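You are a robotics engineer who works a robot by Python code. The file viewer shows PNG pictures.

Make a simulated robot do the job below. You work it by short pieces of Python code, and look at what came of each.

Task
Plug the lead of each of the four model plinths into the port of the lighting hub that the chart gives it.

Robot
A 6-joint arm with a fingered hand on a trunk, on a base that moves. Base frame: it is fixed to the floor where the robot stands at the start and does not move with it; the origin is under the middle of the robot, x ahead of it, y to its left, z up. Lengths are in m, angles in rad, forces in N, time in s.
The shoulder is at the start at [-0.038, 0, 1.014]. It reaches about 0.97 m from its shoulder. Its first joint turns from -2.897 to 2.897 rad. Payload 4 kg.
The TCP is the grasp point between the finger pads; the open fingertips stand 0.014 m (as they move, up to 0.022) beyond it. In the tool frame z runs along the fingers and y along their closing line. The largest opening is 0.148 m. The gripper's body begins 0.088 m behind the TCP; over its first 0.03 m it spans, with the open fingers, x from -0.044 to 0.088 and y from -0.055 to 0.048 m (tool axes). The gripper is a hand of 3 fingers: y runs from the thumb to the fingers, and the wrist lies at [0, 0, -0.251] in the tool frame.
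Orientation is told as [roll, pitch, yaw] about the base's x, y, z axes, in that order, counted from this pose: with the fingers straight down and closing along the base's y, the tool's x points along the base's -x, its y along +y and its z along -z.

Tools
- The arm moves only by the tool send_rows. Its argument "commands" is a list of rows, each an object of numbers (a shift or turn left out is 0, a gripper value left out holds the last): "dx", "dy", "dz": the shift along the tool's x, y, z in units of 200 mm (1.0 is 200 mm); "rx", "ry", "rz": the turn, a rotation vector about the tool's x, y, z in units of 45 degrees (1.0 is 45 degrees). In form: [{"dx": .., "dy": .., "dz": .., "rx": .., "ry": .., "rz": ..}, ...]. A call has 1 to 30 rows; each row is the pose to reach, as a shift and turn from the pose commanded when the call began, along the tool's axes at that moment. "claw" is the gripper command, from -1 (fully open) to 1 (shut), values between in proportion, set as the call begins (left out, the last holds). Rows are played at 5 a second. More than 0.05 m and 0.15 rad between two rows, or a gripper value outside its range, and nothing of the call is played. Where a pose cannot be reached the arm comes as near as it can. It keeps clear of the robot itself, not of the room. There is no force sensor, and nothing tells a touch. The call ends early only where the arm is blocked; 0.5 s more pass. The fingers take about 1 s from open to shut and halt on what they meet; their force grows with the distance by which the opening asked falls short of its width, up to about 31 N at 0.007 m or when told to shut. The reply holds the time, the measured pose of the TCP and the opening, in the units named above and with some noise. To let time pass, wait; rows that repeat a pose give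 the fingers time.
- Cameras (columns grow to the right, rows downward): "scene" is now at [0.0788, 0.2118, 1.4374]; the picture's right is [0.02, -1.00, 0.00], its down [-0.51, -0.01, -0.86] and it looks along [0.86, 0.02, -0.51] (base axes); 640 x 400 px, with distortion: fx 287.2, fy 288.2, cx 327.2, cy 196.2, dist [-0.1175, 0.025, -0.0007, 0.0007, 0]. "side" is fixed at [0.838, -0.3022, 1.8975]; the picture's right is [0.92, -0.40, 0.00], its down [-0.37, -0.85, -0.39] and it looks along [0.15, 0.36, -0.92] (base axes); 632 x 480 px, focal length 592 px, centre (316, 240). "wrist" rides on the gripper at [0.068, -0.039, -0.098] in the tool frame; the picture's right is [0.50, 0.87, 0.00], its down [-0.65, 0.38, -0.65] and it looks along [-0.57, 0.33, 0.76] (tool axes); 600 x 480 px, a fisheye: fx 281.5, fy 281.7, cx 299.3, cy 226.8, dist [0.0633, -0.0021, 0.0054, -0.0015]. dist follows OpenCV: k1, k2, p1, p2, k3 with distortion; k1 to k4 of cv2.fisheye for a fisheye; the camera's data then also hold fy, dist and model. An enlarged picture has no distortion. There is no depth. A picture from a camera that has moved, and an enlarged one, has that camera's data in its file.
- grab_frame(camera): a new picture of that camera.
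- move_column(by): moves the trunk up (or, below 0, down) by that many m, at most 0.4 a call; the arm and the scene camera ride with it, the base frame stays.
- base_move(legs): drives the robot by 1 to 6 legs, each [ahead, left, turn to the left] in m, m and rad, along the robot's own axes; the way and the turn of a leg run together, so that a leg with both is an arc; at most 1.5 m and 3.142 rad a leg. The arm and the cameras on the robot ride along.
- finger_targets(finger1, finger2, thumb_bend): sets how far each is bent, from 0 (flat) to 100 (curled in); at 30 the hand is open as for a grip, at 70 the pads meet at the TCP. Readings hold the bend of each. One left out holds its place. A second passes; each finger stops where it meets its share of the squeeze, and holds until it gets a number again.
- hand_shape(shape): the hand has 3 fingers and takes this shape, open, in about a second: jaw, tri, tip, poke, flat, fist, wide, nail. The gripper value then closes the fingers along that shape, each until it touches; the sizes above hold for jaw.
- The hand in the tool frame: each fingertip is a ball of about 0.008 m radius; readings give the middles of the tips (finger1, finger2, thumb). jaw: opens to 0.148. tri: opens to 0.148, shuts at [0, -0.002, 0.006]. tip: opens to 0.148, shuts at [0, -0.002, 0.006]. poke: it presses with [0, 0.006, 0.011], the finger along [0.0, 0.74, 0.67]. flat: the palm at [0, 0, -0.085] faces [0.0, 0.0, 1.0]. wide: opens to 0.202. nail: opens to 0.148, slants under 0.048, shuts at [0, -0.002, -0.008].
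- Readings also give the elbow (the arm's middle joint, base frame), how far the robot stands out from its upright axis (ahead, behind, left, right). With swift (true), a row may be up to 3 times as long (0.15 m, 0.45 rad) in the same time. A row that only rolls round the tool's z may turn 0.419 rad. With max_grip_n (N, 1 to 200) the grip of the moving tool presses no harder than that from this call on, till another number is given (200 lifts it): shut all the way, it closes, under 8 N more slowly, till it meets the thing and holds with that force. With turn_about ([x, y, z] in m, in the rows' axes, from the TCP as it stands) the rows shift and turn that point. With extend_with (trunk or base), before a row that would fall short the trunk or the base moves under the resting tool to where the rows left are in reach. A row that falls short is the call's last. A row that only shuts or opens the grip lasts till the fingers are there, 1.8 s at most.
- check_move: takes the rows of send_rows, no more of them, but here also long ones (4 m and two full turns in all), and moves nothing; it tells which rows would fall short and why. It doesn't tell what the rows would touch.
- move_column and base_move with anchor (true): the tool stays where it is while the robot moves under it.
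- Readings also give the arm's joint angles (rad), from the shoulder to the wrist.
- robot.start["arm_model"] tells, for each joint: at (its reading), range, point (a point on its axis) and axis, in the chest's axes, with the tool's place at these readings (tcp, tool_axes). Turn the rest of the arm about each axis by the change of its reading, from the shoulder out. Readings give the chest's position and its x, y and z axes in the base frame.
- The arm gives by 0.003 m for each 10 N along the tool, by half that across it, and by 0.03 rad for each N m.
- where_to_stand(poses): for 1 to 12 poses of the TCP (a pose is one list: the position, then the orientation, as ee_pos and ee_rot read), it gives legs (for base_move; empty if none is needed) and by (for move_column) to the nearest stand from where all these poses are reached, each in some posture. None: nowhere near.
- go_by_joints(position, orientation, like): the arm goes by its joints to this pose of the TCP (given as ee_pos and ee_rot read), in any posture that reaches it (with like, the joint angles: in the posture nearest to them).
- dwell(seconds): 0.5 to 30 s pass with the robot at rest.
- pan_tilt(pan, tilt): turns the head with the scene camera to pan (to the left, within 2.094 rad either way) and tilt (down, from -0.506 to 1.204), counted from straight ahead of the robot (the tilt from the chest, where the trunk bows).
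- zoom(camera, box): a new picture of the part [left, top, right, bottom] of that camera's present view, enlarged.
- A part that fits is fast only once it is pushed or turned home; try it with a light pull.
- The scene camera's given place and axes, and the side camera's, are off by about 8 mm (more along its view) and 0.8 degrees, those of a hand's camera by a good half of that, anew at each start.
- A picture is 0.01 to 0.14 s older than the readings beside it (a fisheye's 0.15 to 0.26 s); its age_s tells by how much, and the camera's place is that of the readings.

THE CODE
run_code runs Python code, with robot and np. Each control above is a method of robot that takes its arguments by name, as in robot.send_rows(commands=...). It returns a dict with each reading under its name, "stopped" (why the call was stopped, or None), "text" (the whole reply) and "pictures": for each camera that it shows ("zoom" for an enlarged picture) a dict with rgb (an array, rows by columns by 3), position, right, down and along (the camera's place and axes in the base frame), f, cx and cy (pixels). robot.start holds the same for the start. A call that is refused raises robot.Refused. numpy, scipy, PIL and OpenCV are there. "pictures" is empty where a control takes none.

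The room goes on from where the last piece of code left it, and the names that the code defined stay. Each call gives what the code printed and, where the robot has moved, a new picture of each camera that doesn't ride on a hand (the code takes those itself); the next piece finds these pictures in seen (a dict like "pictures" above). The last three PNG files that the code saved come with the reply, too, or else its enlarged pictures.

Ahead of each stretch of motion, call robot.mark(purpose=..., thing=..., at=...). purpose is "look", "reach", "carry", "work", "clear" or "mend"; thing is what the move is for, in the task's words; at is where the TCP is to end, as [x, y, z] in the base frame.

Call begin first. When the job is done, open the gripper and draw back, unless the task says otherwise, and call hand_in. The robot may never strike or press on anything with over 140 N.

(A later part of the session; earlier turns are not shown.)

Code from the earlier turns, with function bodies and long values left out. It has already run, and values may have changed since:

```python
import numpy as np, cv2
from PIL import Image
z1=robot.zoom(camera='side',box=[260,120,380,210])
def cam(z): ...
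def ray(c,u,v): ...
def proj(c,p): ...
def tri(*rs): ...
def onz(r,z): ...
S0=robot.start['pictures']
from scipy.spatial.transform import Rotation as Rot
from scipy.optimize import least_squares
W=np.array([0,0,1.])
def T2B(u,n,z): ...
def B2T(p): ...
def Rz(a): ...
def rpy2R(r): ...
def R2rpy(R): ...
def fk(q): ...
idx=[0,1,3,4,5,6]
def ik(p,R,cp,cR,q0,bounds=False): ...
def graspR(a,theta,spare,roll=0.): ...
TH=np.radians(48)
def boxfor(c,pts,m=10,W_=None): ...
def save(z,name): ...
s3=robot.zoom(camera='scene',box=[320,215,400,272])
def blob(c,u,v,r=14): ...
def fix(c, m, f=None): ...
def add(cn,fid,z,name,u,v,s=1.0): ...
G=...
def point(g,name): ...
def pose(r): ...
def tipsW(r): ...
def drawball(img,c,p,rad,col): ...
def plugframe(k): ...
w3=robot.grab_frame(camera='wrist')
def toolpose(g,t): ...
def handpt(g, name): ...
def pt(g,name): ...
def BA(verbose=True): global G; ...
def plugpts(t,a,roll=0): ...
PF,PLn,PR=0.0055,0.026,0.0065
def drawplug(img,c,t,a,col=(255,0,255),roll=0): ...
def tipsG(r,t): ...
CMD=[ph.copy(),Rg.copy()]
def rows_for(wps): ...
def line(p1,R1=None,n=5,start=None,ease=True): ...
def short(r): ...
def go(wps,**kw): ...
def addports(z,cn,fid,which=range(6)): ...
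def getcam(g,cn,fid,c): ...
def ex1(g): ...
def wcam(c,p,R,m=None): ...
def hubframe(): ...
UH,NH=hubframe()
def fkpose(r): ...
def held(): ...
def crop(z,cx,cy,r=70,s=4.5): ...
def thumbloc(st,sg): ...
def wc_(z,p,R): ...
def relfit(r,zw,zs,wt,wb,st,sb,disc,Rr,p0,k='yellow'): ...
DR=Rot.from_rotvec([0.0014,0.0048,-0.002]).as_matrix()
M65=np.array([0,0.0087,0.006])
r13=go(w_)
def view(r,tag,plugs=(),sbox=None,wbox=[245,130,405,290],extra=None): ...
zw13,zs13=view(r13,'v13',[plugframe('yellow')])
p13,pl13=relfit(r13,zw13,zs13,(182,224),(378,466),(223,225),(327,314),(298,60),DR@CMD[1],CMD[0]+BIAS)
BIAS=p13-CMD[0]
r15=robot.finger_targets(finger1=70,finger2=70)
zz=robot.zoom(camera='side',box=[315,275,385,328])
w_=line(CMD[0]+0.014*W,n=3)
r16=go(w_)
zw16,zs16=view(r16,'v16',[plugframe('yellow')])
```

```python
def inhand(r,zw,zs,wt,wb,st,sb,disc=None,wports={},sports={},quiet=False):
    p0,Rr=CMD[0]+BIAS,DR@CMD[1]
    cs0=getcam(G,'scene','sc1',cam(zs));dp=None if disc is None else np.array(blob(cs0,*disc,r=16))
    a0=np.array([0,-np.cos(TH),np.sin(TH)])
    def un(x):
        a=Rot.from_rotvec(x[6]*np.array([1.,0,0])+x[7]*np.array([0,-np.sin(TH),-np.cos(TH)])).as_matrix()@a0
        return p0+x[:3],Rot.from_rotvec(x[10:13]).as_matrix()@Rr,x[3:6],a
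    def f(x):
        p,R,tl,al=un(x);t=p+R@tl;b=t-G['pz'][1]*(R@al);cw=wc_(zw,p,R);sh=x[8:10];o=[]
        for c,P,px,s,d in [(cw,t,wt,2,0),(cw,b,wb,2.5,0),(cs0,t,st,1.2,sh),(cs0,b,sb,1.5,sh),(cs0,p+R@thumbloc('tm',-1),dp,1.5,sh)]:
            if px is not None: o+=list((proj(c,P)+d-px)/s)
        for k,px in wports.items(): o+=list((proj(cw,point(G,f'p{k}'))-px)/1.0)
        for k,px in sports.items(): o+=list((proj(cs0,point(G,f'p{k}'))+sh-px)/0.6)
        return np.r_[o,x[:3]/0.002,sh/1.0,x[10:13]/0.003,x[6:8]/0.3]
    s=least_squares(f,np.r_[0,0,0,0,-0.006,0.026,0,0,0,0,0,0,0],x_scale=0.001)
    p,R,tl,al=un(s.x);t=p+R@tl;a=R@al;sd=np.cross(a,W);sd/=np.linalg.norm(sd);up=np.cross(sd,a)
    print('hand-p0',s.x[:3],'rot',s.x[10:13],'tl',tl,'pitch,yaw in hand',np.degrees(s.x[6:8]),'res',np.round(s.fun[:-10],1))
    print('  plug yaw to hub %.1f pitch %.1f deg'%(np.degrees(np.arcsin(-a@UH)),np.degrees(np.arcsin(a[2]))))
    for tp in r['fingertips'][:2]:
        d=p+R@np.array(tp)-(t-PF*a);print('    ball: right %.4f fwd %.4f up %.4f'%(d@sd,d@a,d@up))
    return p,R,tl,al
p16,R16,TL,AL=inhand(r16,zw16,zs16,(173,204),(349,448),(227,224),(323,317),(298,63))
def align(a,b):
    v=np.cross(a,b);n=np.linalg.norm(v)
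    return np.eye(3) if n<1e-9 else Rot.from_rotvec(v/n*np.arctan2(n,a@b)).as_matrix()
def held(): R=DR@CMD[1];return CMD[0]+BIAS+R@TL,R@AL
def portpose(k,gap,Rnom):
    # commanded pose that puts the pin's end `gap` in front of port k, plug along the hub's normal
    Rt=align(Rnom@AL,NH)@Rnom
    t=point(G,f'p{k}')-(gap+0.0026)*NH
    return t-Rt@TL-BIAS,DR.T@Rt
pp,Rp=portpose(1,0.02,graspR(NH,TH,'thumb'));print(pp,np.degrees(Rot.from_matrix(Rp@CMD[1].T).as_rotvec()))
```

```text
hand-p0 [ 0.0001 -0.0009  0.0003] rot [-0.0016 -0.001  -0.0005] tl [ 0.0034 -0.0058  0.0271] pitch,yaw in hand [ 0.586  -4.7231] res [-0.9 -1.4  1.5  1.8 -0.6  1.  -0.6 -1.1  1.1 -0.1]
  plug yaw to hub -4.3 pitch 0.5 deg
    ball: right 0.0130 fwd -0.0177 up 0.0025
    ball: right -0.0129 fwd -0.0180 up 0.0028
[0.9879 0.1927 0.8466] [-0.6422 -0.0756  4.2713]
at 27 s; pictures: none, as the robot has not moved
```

```python
from scipy.interpolate import CubicSpline
def curve(pts,R1,n,hold=1,rot_end=0.85):
    # smooth path from the commanded pose through pts, eased at both ends
    P=np.array([CMD[0]]+[np.array(p) for p in pts]);d=np.r_[0,np.cumsum(np.linalg.norm(np.diff(P,axis=0),axis=1))]
    from scipy.interpolate import PchipInterpolator
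    B=np.c_[UH,NH,W];cs=PchipInterpolator(d/d[-1],P@B);Ra=CMD[1];rv=Rot.from_matrix(R1@Ra.T).as_rotvec();out=[]
    for i in range(1,n+1):
        s=i/n;s=0.15*s+0.85*(3*s*s-2*s**3);k=min(1,s/rot_end)
        out.append((B@cs(s),Rot.from_rotvec(rv*k).as_matrix()@Ra))
    return out+[out[-1]]*hold
robot.mark(purpose='carry',thing='plug of the wasp lead (yellow) to port 1',at=[float(x) for x in pp])
mid=CMD[0]*0.6+pp*0.4;mid[2]=pp[2]+0.006
r17=go(curve([mid,pp-0.03*NH+0.002*W,pp],Rp,12))
def drawports(im,c):
    for i in range(6):
        P=point(G,f'p{i+1}')
        if (P-c['position'])@c['along']<0.02: continue
        pts=[proj(c,P+0.003*(UH*np.cos(t)+W*np.sin(t))) for t in np.linspace(0,2*np.pi,24)]
        cv2.polylines(im,[np.round(np.array(pts)*8).astype(np.int32)],True,(0,255,255),1,cv2.LINE_AA,3)
WB=[210,90,410,290]
zw17,zs17=view(r17,'v17',[held()],wbox=WB,extra=drawports)
```

```text
t 29.7 stop None ee-cmd [-0.0015  0.0011  0.0009] rot [-0.0005 -0.0003  0.0046] bend [66.0, 67.0, 32.0] tips [[0.0144, 0.0087, 0.0075], [-0.0114, 0.0073, 0.0088]] q [-0.007, 0.661, 0.0, 1.491, 1.393, 0.49, 1.264]
at 30 s; pictures: scene, side, v17_w.png, v17_s.png
```

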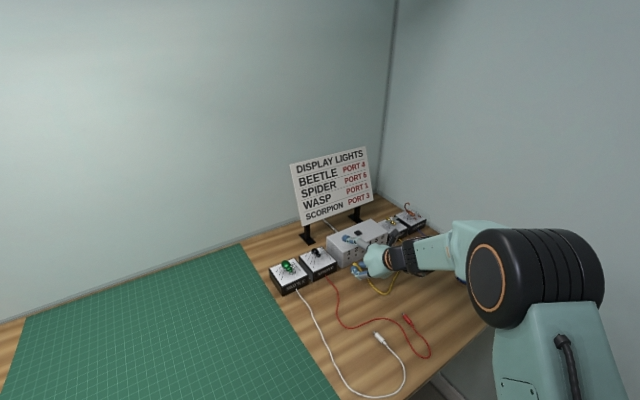

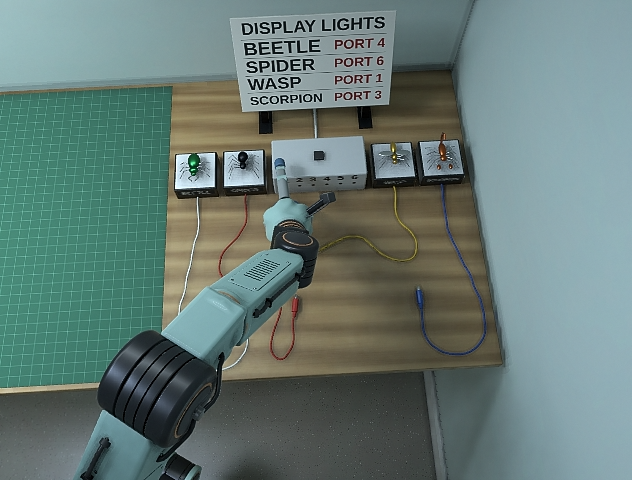

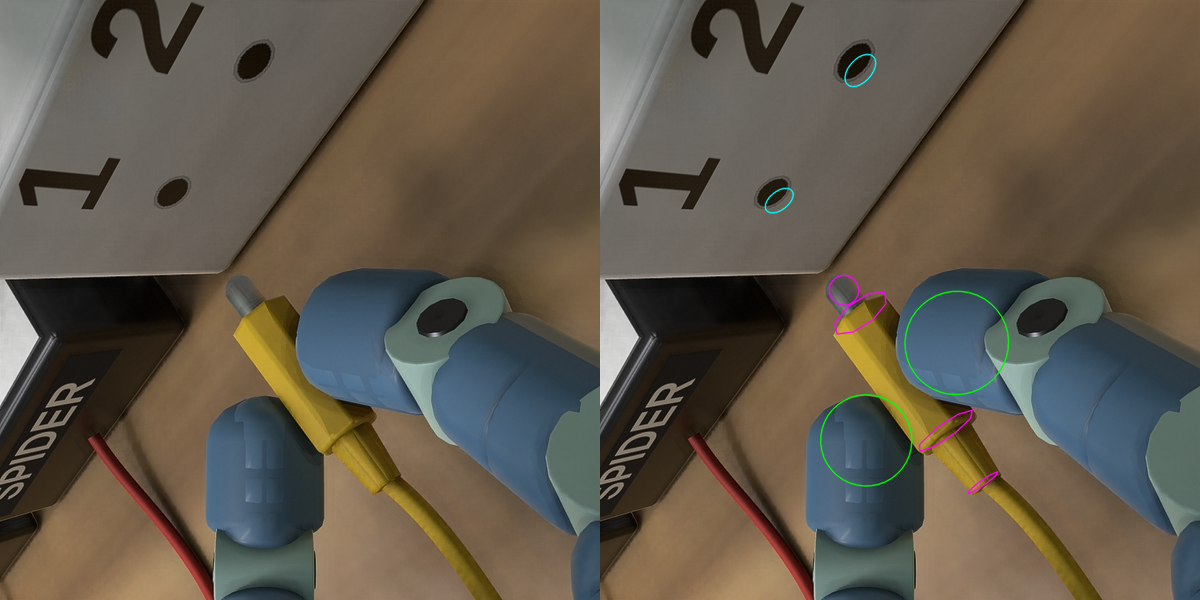

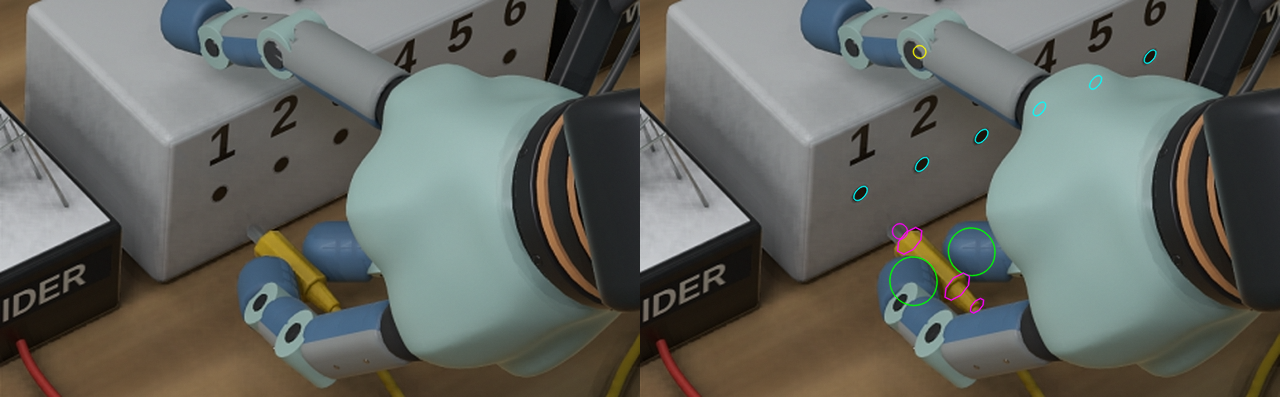

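```python
def findports(c,which,k=1.7):
    out={};h_,w_=c['rgb'].shape[:2]
    for i in which:
        P=point(G,f'p{i}');x=proj(c,P);rr=max(np.linalg.norm(proj(c,P+0.0035*W)-x),np.linalg.norm(proj(c,P+0.0035*UH)-x))
        rr=int(rr*k+3)
        try: out[i]=np.array(blob(c,*x,r=rr))
        except Exception as e: print('no port',i)
    return out
def enlarge(z,cx,cy,r=60,s=5,gam=0.7):
    M=np.array([[s,0,r*s-cx*s],[0,s,r*s-cy*s]],float)
    im=cv2.warpAffine(cam(z)['rgb'],M,(int(2*r*s),int(2*r*s)),flags=cv2.INTER_CUBIC)
    return np.clip(255*(im/255.)**gam*1.1,0,255).astype(np.uint8)
wp=findports(wc_(zw17,CMD[0]+BIAS,DR@CMD[1]),[1,2]);sp=findports(getcam(G,'scene','sc1',cam(zs17)),[1,2,3,6]);print(wp,sp)
Image.fromarray(np.hstack([enlarge(zs17,280,260),enlarge(zw17,260,320)])).save('o.png')
```

```text
{1: array([172.1794, 191.9997]), 2: array([253.8999,  60.7197])} {1: array([219.2769, 193.3726]), 2: array([280.7977, 164.2216]), 3: array([340.4519, 135.9779]), 6: array([509.1429,  56.118 ])}
at 30 s; pictures: o.png
```

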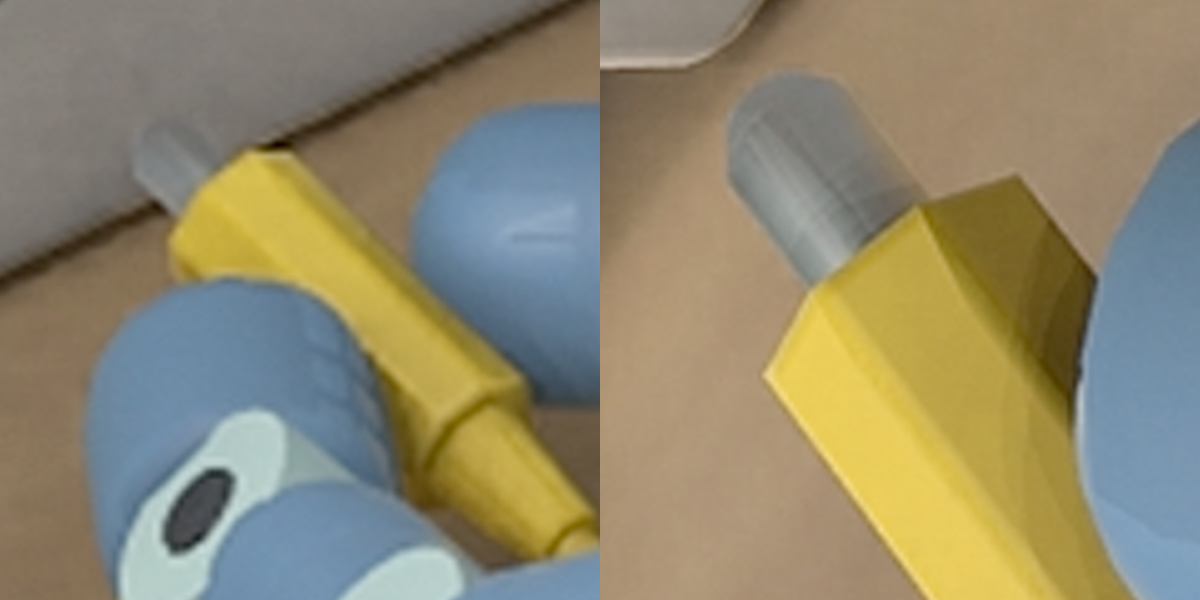

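```python
def report(p,R,tl,al,k):
    d=p+R@tl-point(G,f'p{k}');a=R@al
    print('  pin end to port: u %.4f gap %.4f z %.4f'%(d@UH,-d@NH-0.0026,d[2]))
p17,R17,TL,AL=inhand(r17,zw17,zs17,(240,289.5),(384,483),(254.4,231.2),(334.4,308),(275,52),wp,sp)
report(p17,R17,TL,AL,1)
print(fkpose(r17)[0]-CMD[0],np.array(r17['ee_pos'])-CMD[0],p17-CMD[0])
```

```text
hand-p0 [-0.0014  0.0007 -0.0024] rot [-0.0041  0.0015 -0.0007] tl [ 0.0038 -0.0072  0.0256] pitch,yaw in hand [ 1.583  -3.9573] res [-1.3 -0.3 -0.4 -0.6  1.4  1.5  0.   0.1  1.4  1.4  0.5  1.8  0.9 -0.9
  0.  -0.7 -0.1 -0.5 -0.2 -0.3 -0.5  0.1]
  plug yaw to hub 0.7 pitch 0.7 deg
    ball: right 0.0122 fwd -0.0178 up 0.0010
    ball: right -0.0136 fwd -0.0177 up 0.0011
  pin end to port: u -0.0011 gap 0.0200 z -0.0005
[-0.0029  0.0018  0.0014] [-0.0015  0.0011  0.0009] [-0.0023  0.0009 -0.0022]
at 30 s; pictures: none, as the robot has not moved
```

```python
BIAS=p17-CMD[0];DR=R17@CMD[1].T
robot.mark(purpose='work',thing='plug of the wasp lead (yellow) into port 1',at=[float(x) for x in CMD[0]+0.028*NH])
pp,Rp=portpose(1,0.003,DR@CMD[1]);print((pp-CMD[0])@np.c_[UH,NH,W])
w_=line(pp,Rp,n=3);w_.append(w_[-1])
r18=go(w_)
WB2=[225,120,375,270]
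def sboxport(k): 
    x,y=proj(getcam(G,'scene','sc1',{**S0['scene']}),point(G,f'p{k}'));return [int(x-24),int(y-20),int(x+36),int(y+18)]
zw18,zs18=view(r18,'v18',[held()],wbox=WB2,sbox=sboxport(1),extra=drawports)
```

```text
[0.0008 0.0171 0.0008]
t 30.7 stop None ee-cmd [-0.0014 -0.0003  0.0005] rot [ 0.0014 -0.004  -0.0007] bend [66.0, 67.0, 32.0] tips [[0.0144, 0.0087, 0.0075], [-0.0114, 0.0073, 0.0088]] q [-0.026, 0.689, 0.0, 1.421, 1.297, 0.466, 1.388]
at 31 s; pictures: scene, side, v18_w.png, v18_s.png
```

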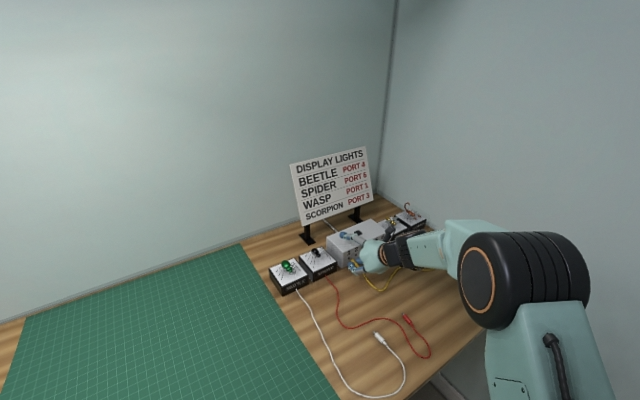

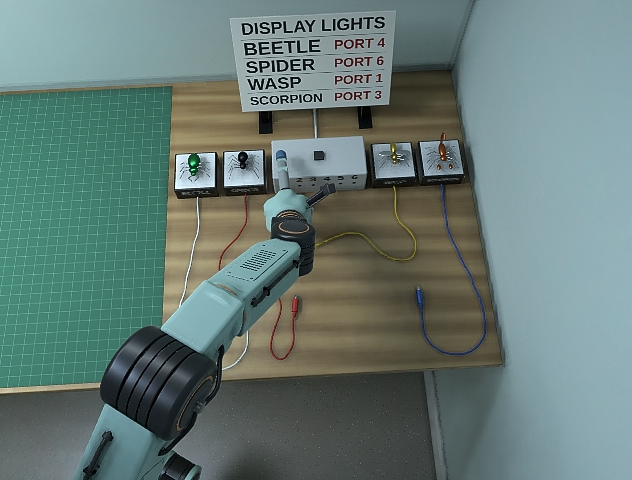

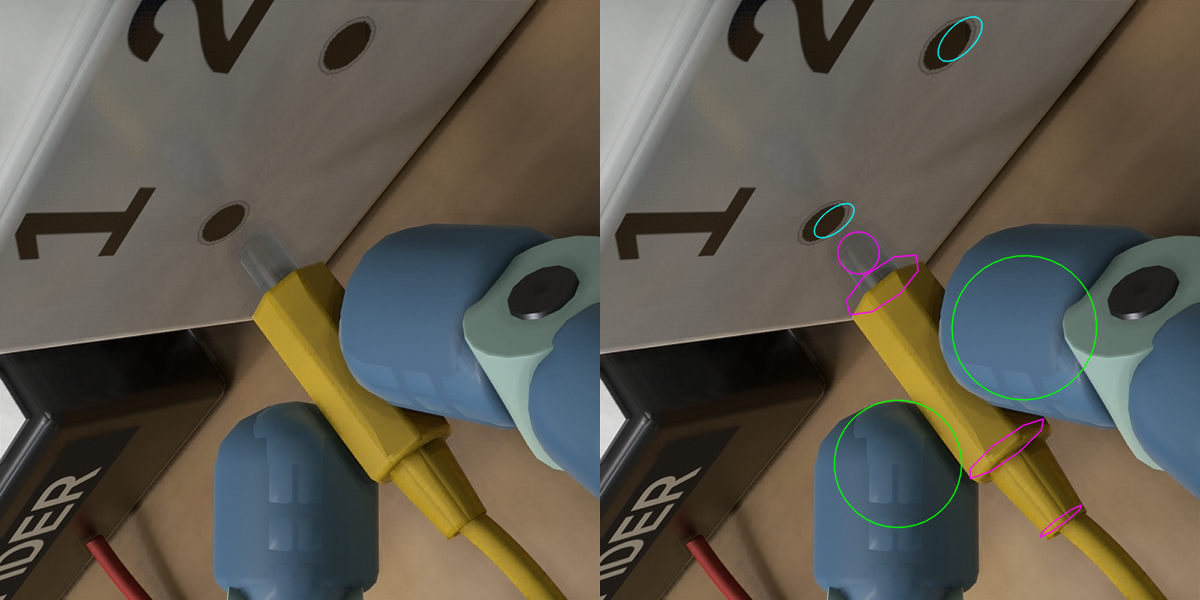

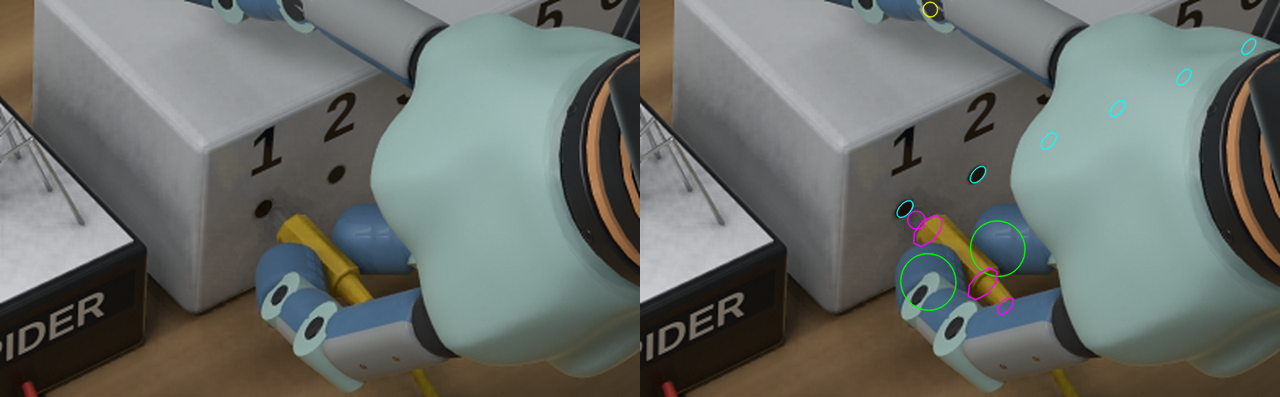

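```python
def contrast(im,lo=1,hi=99):
    a,b=np.percentile(im,lo),np.percentile(im,hi);return np.clip((im.astype(float)-a)/(b-a)*255,0,255).astype(np.uint8)
wp={1:np.array(blob(cam(zw18),224,222,24)),2:np.array(blob(cam(zw18),347,45,36))};sp={1:np.array(blob(cam(zs18),263,209,11)),2:np.array(blob(cam(zs18),336,174,14))};print(wp,sp)
Image.fromarray(np.hstack([contrast(enlarge(zs18,310,250,60,5)),contrast(enlarge(zw18,260,260,75,4))])).save('o.png')
```

```text
{1: array([223.2366, 222.4189]), 2: array([346.7247,  45.1615])} {1: array([263.105 , 208.4629]), 2: array([335.9085, 174.0784])}
at 31 s; pictures: o.png
```

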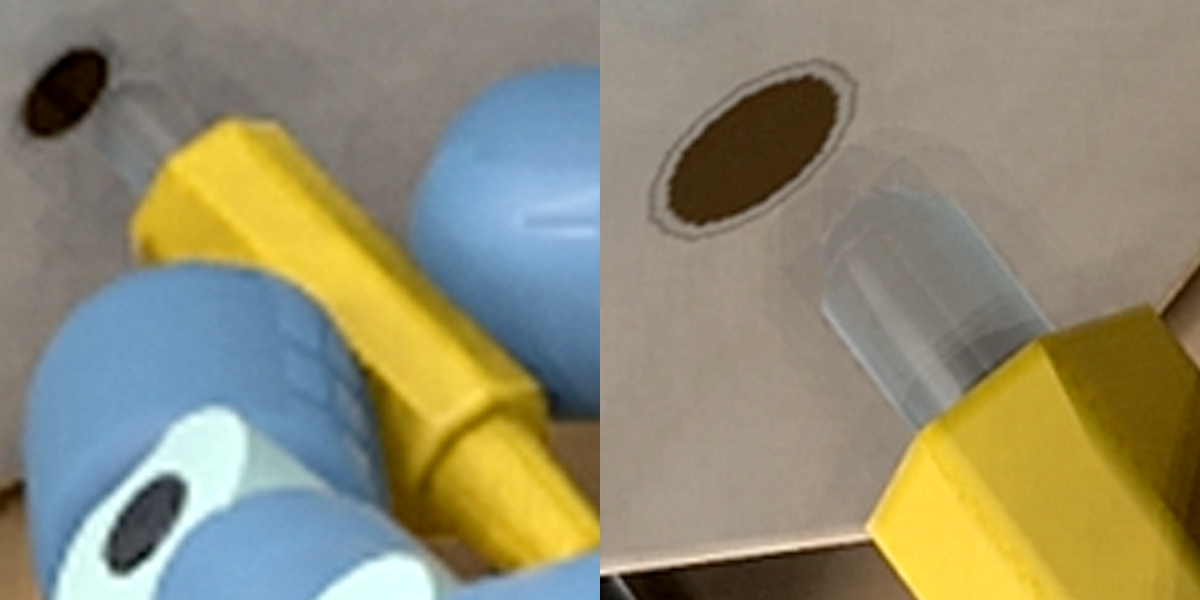

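```python
def pinoff(k,zw,zs,wt,wport,st,sport):
    P=point(G,f'p{k}');cw=wc_(zw,CMD[0]+BIAS,DR@CMD[1]);cs=getcam(G,'scene','sc1',cam(zs));B=np.c_[UH,NH,W]
    f=lambda x:np.r_[(proj(cw,P+B@x)-proj(cw,P)-(np.array(wt)-wport))/1.5,(proj(cs,P+B@x)-proj(cs,P)-(np.array(st)-sport))/0.8]
    s=least_squares(f,np.zeros(3),x_scale=0.001);sd=np.sqrt(np.diag(np.linalg.inv(s.jac.T@s.jac)))
    print('pin end to port: u %.4f gap %.4f z %.4f'%(s.x[0],-s.x[1]-0.0025,s.x[2]),'+-',sd,'res',np.round(s.fun,1));return s.x
off=pinoff(1,zw18,zs18,(260.5,251.8),wp[1],(277.4,214.8),sp[1])
```

```text
pin end to port: u 0.0015 gap 0.0036 z 0.0002 +- [0.0002 0.0002 0.0003] res [-3.6 -1.8  2.9  4.1]
at 31 s; pictures: none, as the robot has not moved
```

```python
def pinoff(k,zw,zs,wt,wport,st,sport):
    P=point(G,f'p{k}');cw=wc_(zw,CMD[0]+BIAS,DR@CMD[1]);cs=getcam(G,'scene','sc1',cam(zs));B=np.c_[UH,NH,W]
    f=lambda x:np.r_[(proj(cw,P+B@[x[0],x[3],x[2]])-proj(cw,P)-(np.array(wt)-wport))/1.5,(proj(cs,P+B@x[:3])-proj(cs,P)-(np.array(st)-sport))/0.8]
    s=least_squares(f,np.zeros(4),x_scale=0.001);sd=np.sqrt(np.diag(np.linalg.inv(s.jac.T@s.jac)))
    print('pin end to port: u %.4f z %.4f gap scene %.4f gap wrist %.4f'%(s.x[0],s.x[2],-s.x[1]-0.0025,-s.x[3]-0.0025),'+-',sd);return s.x
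off=pinoff(1,zw18,zs18,(260.5,251.8),wp[1],(277.4,214.8),sp[1])
print(fkpose(r18)[0]-CMD[0],np.array(r18['ee_pos'])-CMD[0])
```

```text
pin end to port: u 0.0019 z 0.0001 gap scene 0.0021 gap wrist 0.0044 +- [0.0002 0.0003 0.0003 0.0002]
[-0.001   0.0003  0.0013] [-0.0014 -0.0003  0.0005]
at 31 s; pictures: none, as the robot has not moved
```

```python
p0=CMD[0].copy()
w_=[(p0-0.0017*UH+0.0007*NH,CMD[1]),(p0-0.0018*UH+0.002*NH,CMD[1]),(p0-0.0018*UH+0.004*NH,CMD[1]),(p0-0.0018*UH+0.0062*NH,CMD[1]),(p0-0.0018*UH+0.007*NH,CMD[1])]
BIAS=BIAS+0.0016*UH
r19=go(w_)
zw19,zs19=view(r19,'v19',[held()],wbox=WB2,sbox=sboxport(1),extra=drawports)
```

```text
t 32.0 stop None ee-cmd [ 0.0011 -0.0006  0.0013] rot [ 0.0014 -0.004  -0.0007] bend [67.0, 70.0, 32.0] tips [[0.0123, 0.0076, 0.0058], [-0.0069, 0.0038, 0.0057]] q [-0.033, 0.703, 0.0, 1.389, 1.269, 0.466, 1.424]
at 32 s; pictures: scene, side, v19_w.png, v19_s.png
```

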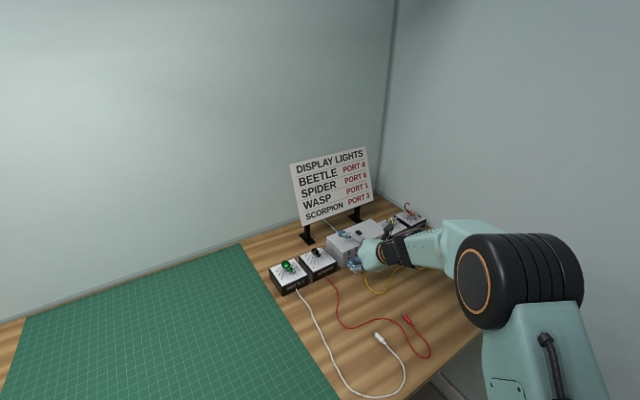

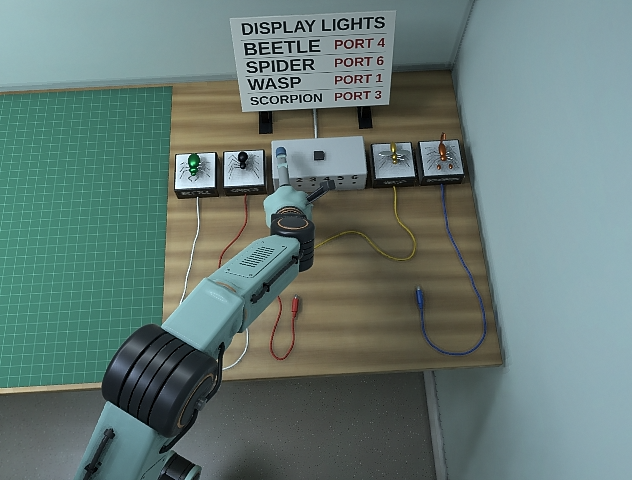

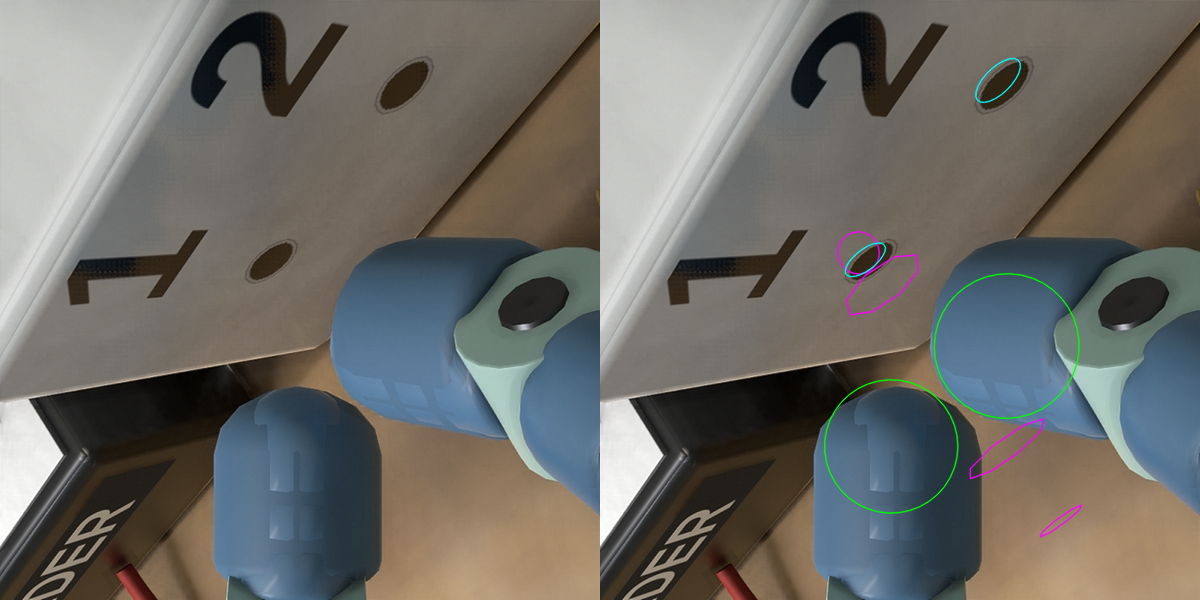

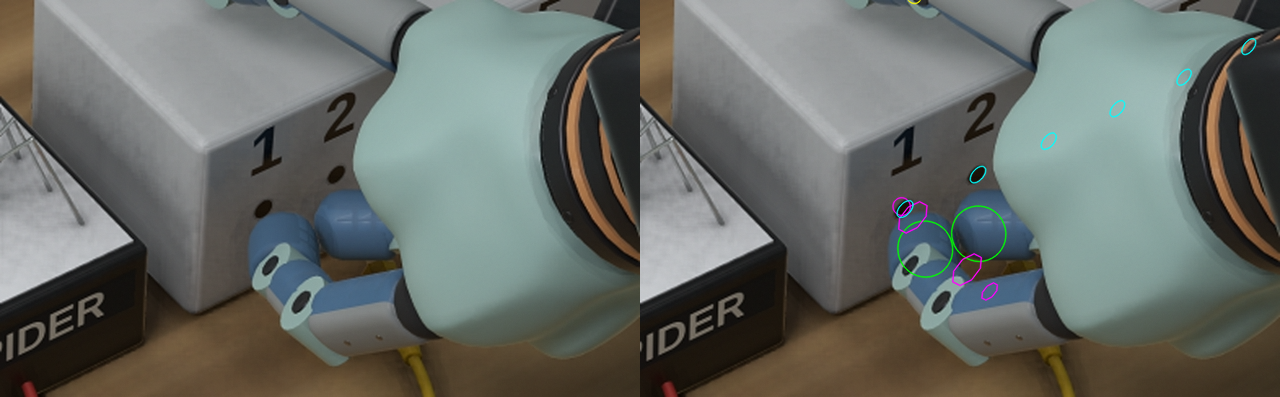

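```python
def track(za,zb,box):
    A=cam(za)['rgb'].astype(np.float32);B=cam(zb)['rgb'].astype(np.float32)
    x0,y0,x1,y1=box;T=A[y0:y1,x0:x1];m=cv2.matchTemplate(B,T,cv2.TM_SQDIFF);_,_,loc,_=cv2.minMaxLoc(m);x,y=loc
    dx=0.5*(m[y,x-1]-m[y,x+1])/(m[y,x-1]-2*m[y,x]+m[y,x+1]);dy=0.5*(m[y-1,x]-m[y+1,x])/(m[y-1,x]-2*m[y,x]+m[y+1,x])
    return np.array([x+dx-x0,y+dy-y0])
d=track(zs18,zs19,(395,30,450,100));print(d,track(zs18,zs19,(400,290,470,360)))
cs=getcam(G,'scene','sc1',cam(zs18));Pm=CMD[0]+BIAS+CMD[1]@np.array([0,-0.038,-0.085])
J=np.array([(proj(cs,Pm+0.001*e)-proj(cs,Pm)) for e in (UH,NH,W)]).T;print(J)
cw=wc_(zw18,CMD[0]+BIAS-0.0035*NH,DR@CMD[1]);P=point(G,'p1')
Jw=np.array([(proj(cw,P-0.001*e)-proj(cw,P)) for e in (UH,NH,W)]).T;print(Jw)
dw=np.array(blob(cam(zw19),271,261,26))-wp[1];print(dw)
A=np.zeros((4,4));A[:2,:3]=J;A[2:,0]=Jw[:,0];A[2:,2]=Jw[:,2];A[2:,3]=Jw[:,1]
print(np.linalg.solve(A,np.r_[d,dw]))
print((fkpose(r19)[0]-fkpose(r18)[0])@np.c_[UH,NH,W])
w19=robot.grab_frame(camera='wrist');save(w19,'w19.png')
z=robot.zoom(camera='scene',box=[325,245,405,300]);save(z,'o.png')
```

```text
[-17.3658 -16.4516] [-18.0636 -18.6921]
[[ 2.853  -2.3976  0.3174]
 [-1.3022 -2.0496 -2.8758]]
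[[-4.0308  4.3541  5.2531]
 [ 5.6245  5.7637 -0.3034]]
[47.553  38.3887]
[-1.0647  6.2111  1.7761  7.7929]
[-0.      0.0082  0.0013]
at 32 s; pictures: w19.png, o.png
```

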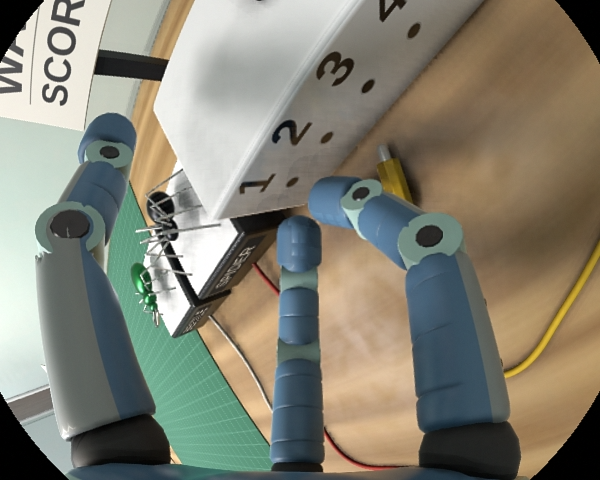

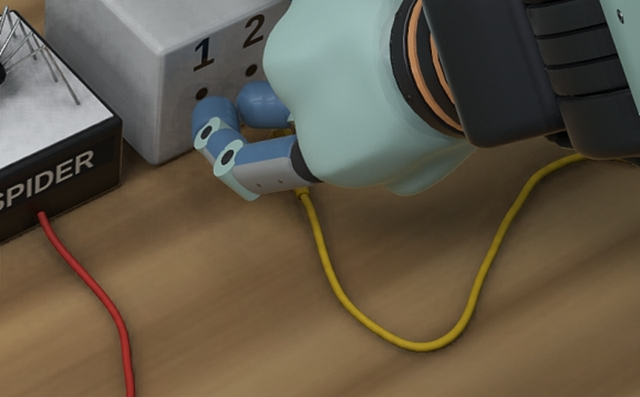

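```python
za=robot.zoom(camera='wrist',box=[345,120,455,230]);save(za,'za.png')
zb=robot.zoom(camera='scene',box=[340,250,390,285]);save(zb,'zb.png')
BIAS19=BIAS+(-0.0011+0.0018)*UH+0.0018*W
cw=wc_(za,CMD[0]+BIAS19,DR@CMD[1])
print(proj(wc_(zw19,CMD[0]+BIAS19,DR@CMD[1]),point(G,'p1')))
```

```text
[271.4076 262.6397]
at 32 s; pictures: za.png, zb.png
```

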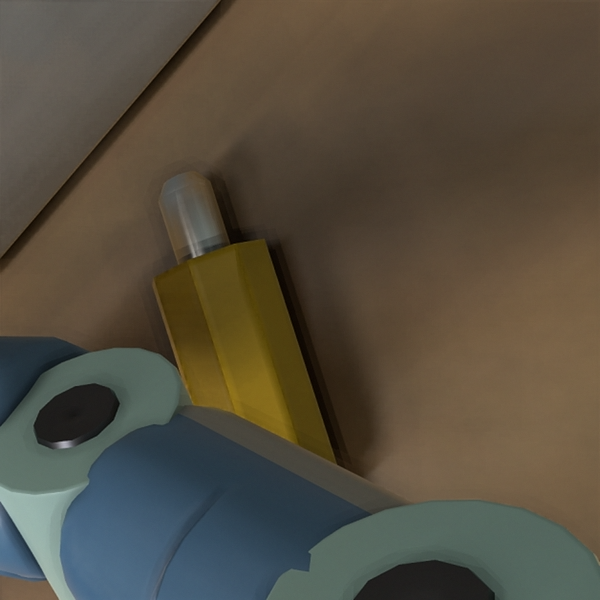

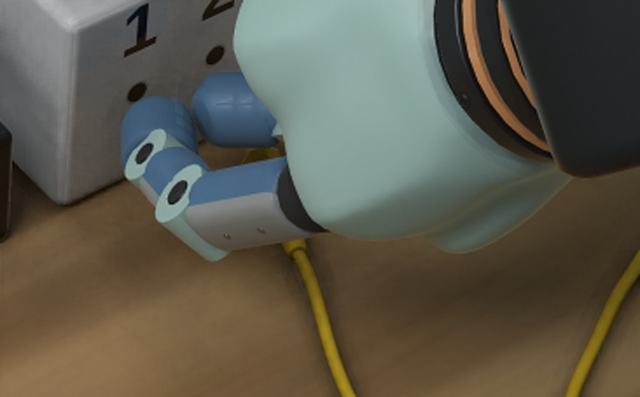

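```python
def H(p): d=np.array(p)-(point(G,'p3')+point(G,'p4'))/2;return np.array([d@UH,d@NH,p[2]])
pz=G['pz'][0]
t=onz(ray(cw,186,199),pz);m=onz(ray(cw,(193+333)/2,(405+457)/2),pz);b=onz(ray(getcam(G,'scene','sc1',cam(zb)),297,251),pz)
print(H(t),H(m),H(b),np.linalg.norm(t-b))
print(np.degrees(np.arctan2((t-m)@-UH,(t-m)@NH)),np.degrees(np.arctan2((t-b)@-UH,(t-b)@NH)))
# hub top and chart
c1=getcam(G,'side','side',cam(z1));c3=getcam(G,'scene','sc1',cam(s3))
for n,a,b2 in [('top front left',(69,310),(203,256)),('top front right',(563,285),(512,117)),('top back left',(62,113),(89,152)),('button top front left',(285,208),(302,133)),('button top back right',(333,165),(307,102))]:
    P,e=tri(ray(c1,*a),ray(c3,*b2));print(n,H(P),e[0])
sf=getcam(G,'scene','sc1',S0['scene']);df=getcam(G,'side','side',S0['side'])
for n,a,b2 in [('chart low left',(241,111),(301,226)),('chart top left',(230,18),(289,165))]:
    P,e=tri(ray(df,*a),ray(sf,*b2));print(n,H(P),e[0])
```

```text
[-0.0346 -0.0126  0.8049] [-0.0445 -0.0355  0.8049] [-0.0518 -0.0508  0.8049] 0.04190950123207818
-23.277822603743836 -24.22151839235114
top front left [-0.0938 -0.0002  0.8693] 0.0005612626355640304
top front right [0.0945 0.003  0.864 ] 3.456005376377597e-05
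top back left [-0.0939  0.0885  0.8661] 0.0006736073709359718
button top front left [-0.01    0.0355  0.8766] 1.2001774405759275e-05
button top back right [0.0095 0.0554 0.8736] 0.00018961731661928856
chart low left [-0.1537  0.1454  0.8971] 0.0009364347768253951
chart top left [-0.1509  0.2162  1.0805] 4.409577992798586e-05
at 32 s; pictures: none, as the robot has not moved
```

```python
a=(t-b)/np.linalg.norm(t-b);G['yellow']=np.array([t[0],t[1],np.arctan2(a[1],a[0])]);t_,a_=plugframe('yellow')
BIAS=BIAS19.copy()
TH=np.radians(52)
def pickpose(k,delta,back=0.0165):
    t_,a_=plugframe(k);Rt=graspR(a_,TH,'thumb')
    return t_-(PF+back)*a_+delta*W-Rt@M65-BIAS,DR.T@Rt
pk,Rk=pickpose('yellow',0.0035)
print(H(pk+BIAS+DR@Rk@np.array([0,-0.082,0.0055])),H(CMD[0]+BIAS+DR@CMD[1]@np.array([0,-0.082,0.0055])))
w_=curve([CMD[0]-0.012*NH+0.008*UH,pk+0.022*W-0.002*NH,pk+0.009*W],Rk,8)
def qpath(w_,r):
    cp=np.array(r['chest position']);cR=np.array(r['chest axes']).T;q=np.array(r['joint angles'])
    for p,R in w_:
        q,e=ik(p,R,cp,cR,q);print(np.round(q[idx],2),round(e,4),'pinch',H(p+BIAS+DR@R@M65),'thumb',H(p+BIAS+DR@R@np.array([0,-0.082,0.0055])))
qpath(w_,r19)
print(robot.check_move(commands=rows_for(w_))['text'])
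```

```text
[-0.0209  0.0179  0.8802] [-0.0758  0.038   0.9027]
[-0.04  0.69  1.42  1.32  0.44  1.39] 0.0 pinch [-0.0705 -0.0271  0.8366] thumb [-0.0728  0.0346  0.903 ]
[-0.04  0.67  1.48  1.47  0.38  1.29] 0.0 pinch [-0.0676 -0.0329  0.8366] thumb [-0.066   0.028   0.9038]
[-0.06  0.65  1.53  1.68  0.31  1.15] 0.0 pinch [-0.0627 -0.0356  0.8365] thumb [-0.0559  0.0237  0.9048]
[-0.07  0.65  1.55  1.97  0.25  0.93] 0.0 pinch [-0.0527 -0.0353  0.8349] thumb [-0.0403  0.0216  0.9044]
[-0.09  0.66  1.56  2.41  0.21  0.58] 0.0 pinch [-0.0443 -0.0349  0.8317] thumb [-0.0266  0.0191  0.9023]
[-0.12  0.67  1.58  2.92  0.21  0.15] 0.0 pinch [-0.0436 -0.0342  0.827 ] thumb [-0.0214  0.0168  0.8986]
[-0.12  0.68  1.58  2.99  0.22  0.09] 0.0 pinch [-0.0436 -0.0332  0.8208] thumb [-0.0209  0.0174  0.8926]
[-0.12  0.69  1.58  2.99  0.23  0.09] 0.0 pinch [-0.0436 -0.0326  0.8174] thumb [-0.0209  0.0179  0.8892]
[-0.12  0.69  1.58  2.99  0.23  0.09] 0.0 pinch [-0.0436 -0.0326  0.8174] thumb [-0.0209  0.0179  0.8892]
every row is in reach
fingertips at the last pose, as now bent (base frame): [[1.027, 0.188, 0.819], [1.015, 0.203, 0.822], [1.056, 0.236, 0.89]]
at 32 s; pictures: scene, side
```

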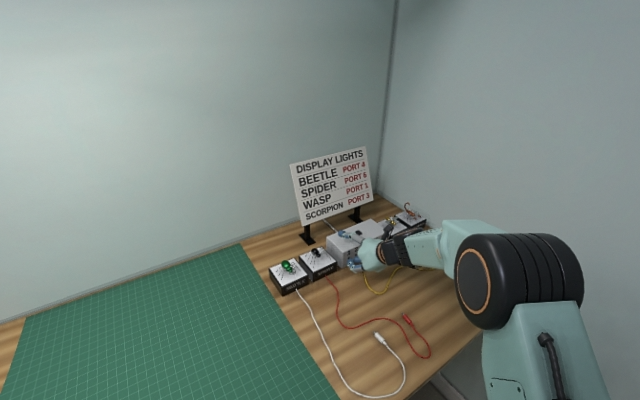

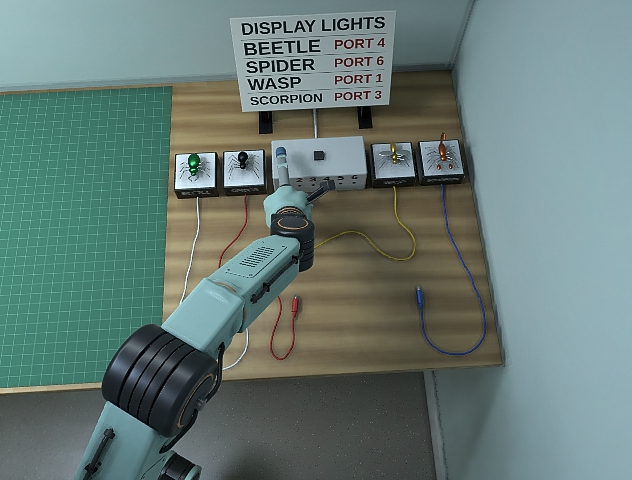

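```python
def pickpose(k,delta,back=0.0165,dyaw=0.):
    t_,a_=plugframe(k);Rt=graspR(Rz(dyaw)@a_,TH,'thumb')
    return t_-(PF+back)*a_+delta*W-Rt@M65-BIAS,DR.T@Rt
pk,Rk=pickpose('yellow',0.0035,dyaw=np.radians(5))
w_=curve([CMD[0]-0.012*NH+0.008*UH,pk+0.022*W-0.002*NH,pk+0.008*W],Rk,9,hold=2)
qpath(w_[-3:-2],r19)
robot.mark(purpose='mend',thing='plug of the wasp lead (yellow), fallen before the hub',at=[float(x) for x in pk])
rf=robot.finger_targets(finger1=65,finger2=65)
r20=go(w_)
zw20,zs20=view(r20,'v20',[plugframe('yellow')],extra=drawports)
```

```text
[-0.09  0.69  1.57  2.59  0.25  0.41] 0.0 pinch [-0.0436 -0.0326  0.8164] thumb [-0.0254  0.0197  0.8882]
t 35.6 stop None ee-cmd [-0.0018 -0.0018 -0.0008] rot [-0.0012  0.0012 -0.0022] bend [65.0, 65.0, 32.0] tips [[0.0147, 0.0088, 0.0057], [-0.0147, 0.0075, 0.0068]] q [-0.093, 0.689, 0.0, 1.571, 2.592, 0.25, 0.408]
at 36 s; pictures: scene, side, v20_w.png, v20_s.png
```

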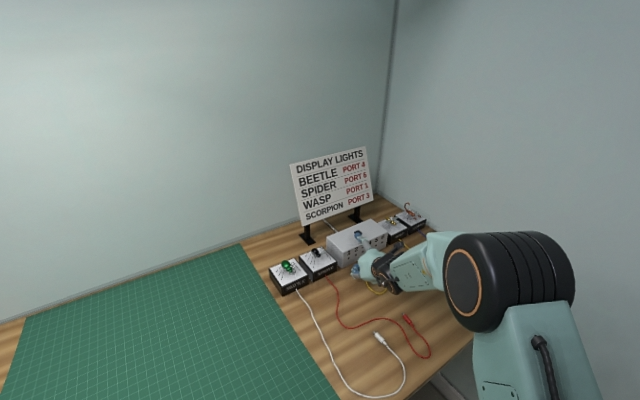

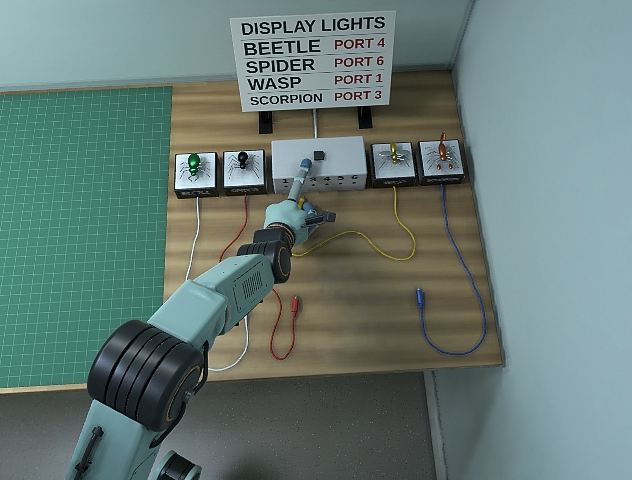

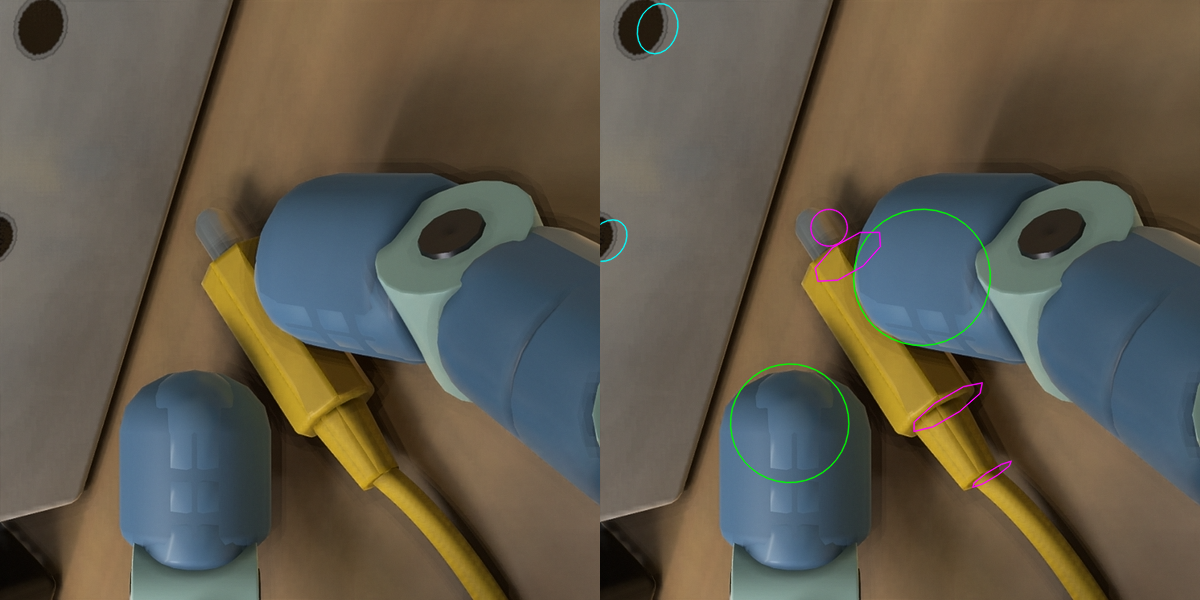

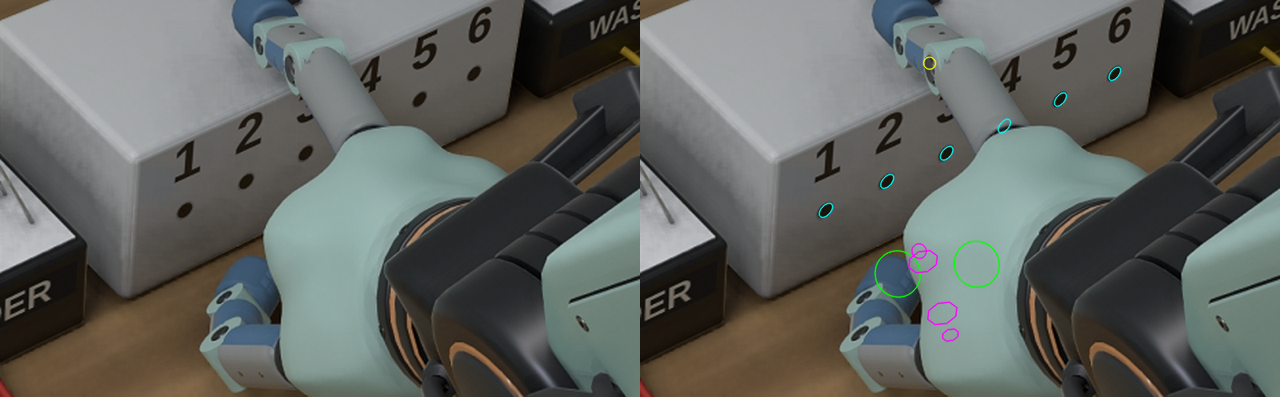

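```python
def portobs(which,tag=None):
    p,R=CMD[0]+BIAS,DR@CMD[1];cf=wcam(cam(w3),p,R);out=[];ims=[]
    for i in which:
        P=point(G,f'p{i}');x=proj(cf,P)
        if not(20<x[0]<580 and 12<x[1]<460): continue
        z=robot.zoom(camera='wrist',box=[int(x[0]-25),int(max(0,x[1]-25)),int(x[0]+25),int(x[1]+25)])
        c=wc_(z,p,R);x=proj(c,P);rr=int(1.5*max(np.linalg.norm(proj(c,P+0.0035*W)-x),np.linalg.norm(proj(c,P+0.0035*UH)-x))+3)
        try: b_=np.array(blob(c,*x,r=rr))
        except Exception: continue
        out.append((i,{'pictures':{'zoom':{k:v for k,v in cam(z).items()}}},b_))
        im=c['rgb'].copy();cv2.circle(im,(int(b_[0]),int(b_[1])),6,(255,0,0),-1);cv2.circle(im,(int(x[0]),int(x[1])),6,(0,255,255),-1);ims.append(cv2.resize(im,(200,200)))
    if tag: Image.fromarray(np.hstack(ims)).save(tag+'_p.png')
    return out
def handfit(obs,extra=None):
    p0,Rr=CMD[0]+BIAS,DR@CMD[1]
    def f(x):
        p,R=p0+x[:3],Rot.from_rotvec(x[3:]).as_matrix()@Rr;o=[]
        for i,z,b_ in obs:
            c=wc_(z,p,R);o+=list((proj(c,point(G,f'p{i}'))-b_)/(c['f']*0.0008))
        if extra: o+=list(extra(p,R))
        return np.r_[o,x[:3]/0.003,x[3:]/0.003]
    s=least_squares(f,np.zeros(6),x_scale=0.001);C=np.linalg.inv(s.jac.T@s.jac)
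    print('hand shift (u,n,z)',s.x[:3]@np.c_[UH,NH,W],'+-',np.sqrt(np.diag(C))[:3],'rot',s.x[3:],'res',np.round(s.fun[:-6],1))
    return p0+s.x[:3],Rot.from_rotvec(s.x[3:]).as_matrix()@Rr
def ontable(z,p,R,wt,wb,r):
    c=wc_(z,p,R);t=onz(ray(c,*wt),G['pz'][0]);b=onz(ray(c,*wb),G['pz'][0]);a=(t-b)/np.linalg.norm(t-b);sd=np.cross(a,W)
    print('plug',H(t),'len',np.linalg.norm(t-b),'yaw to hand %.1f'%np.degrees(np.arcsin(-a@R[:,0])))
    for tp in list(r['fingertips'][:2])+[M65]:
        d=p+R@np.array(tp)-(t-PF*a);print('    ball: right %.4f fwd %.4f up %.4f'%(d@sd,d@a,d[2]))
    return np.array([t[0],t[1],np.arctan2(a[1],a[0])])
ob20=portobs([2,3,4,5],'v20')
p20,R20=handfit(ob20)
pl=ontable(zw20,p20,R20,(214,227),(382,478),r20)
print((fkpose(r20)[0]-CMD[0]-BIAS)@np.c_[UH,NH,W])
```

```text
hand shift (u,n,z) [ 0.0003 -0.0009 -0.0019] +- [0.0001 0.0002 0.0002] rot [-0.0002 -0.0003  0.0006] res [ 0.2  0.3 -0.1 -0.4 -0.1  0.2]
plug [-0.0348 -0.0124  0.8049] len 0.04281140467887946 yaw to hand -4.3
    ball: right 0.0152 fwd -0.0165 up 0.0097
    ball: right -0.0143 fwd -0.0170 up 0.0101
    ball: right 0.0005 fwd -0.0173 up 0.0096
[-0.0011 -0.0006  0.0009]
at 36 s; pictures: v20_p.png
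```

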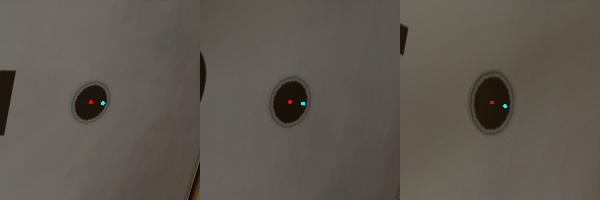

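```python
BIAS=p20-CMD[0];DR=R20@CMD[1].T;G['yellow']=pl;t_,a_=plugframe('yellow');sd=np.cross(a_,W)
w_=line(CMD[0]-0.006*W-0.0004*sd,n=2);w_+=[w_[-1]]
r21=go(w_)
zw21,zs21=view(r21,'v21',[plugframe('yellow')],extra=drawports)
p21,R21=handfit(portobs([2,3,4,5]))
zz=robot.zoom(camera='side',box=[270,150,350,235]);save(zz,'zz.png')
```

```text
t 36.4 stop None ee-cmd [-0.0001  0.0002  0.0004] rot [ 0.0001  0.0027 -0.0022] bend [65.0, 65.0, 32.0] tips [[0.0147, 0.0088, 0.0057], [-0.0147, 0.0075, 0.0068]] q [-0.094, 0.7, 0.0, 1.569, 2.615, 0.257, 0.387]
hand shift (u,n,z) [-0.0004  0.0005  0.0028] +- [0.0001 0.0002 0.0002] rot [-0.0004 -0.0012  0.001 ] res [ 0.3  0.2  0.  -0.1 -0.3 -0. ]
at 36 s; pictures: scene, side, v21_w.png, v21_s.png, zz.png
```

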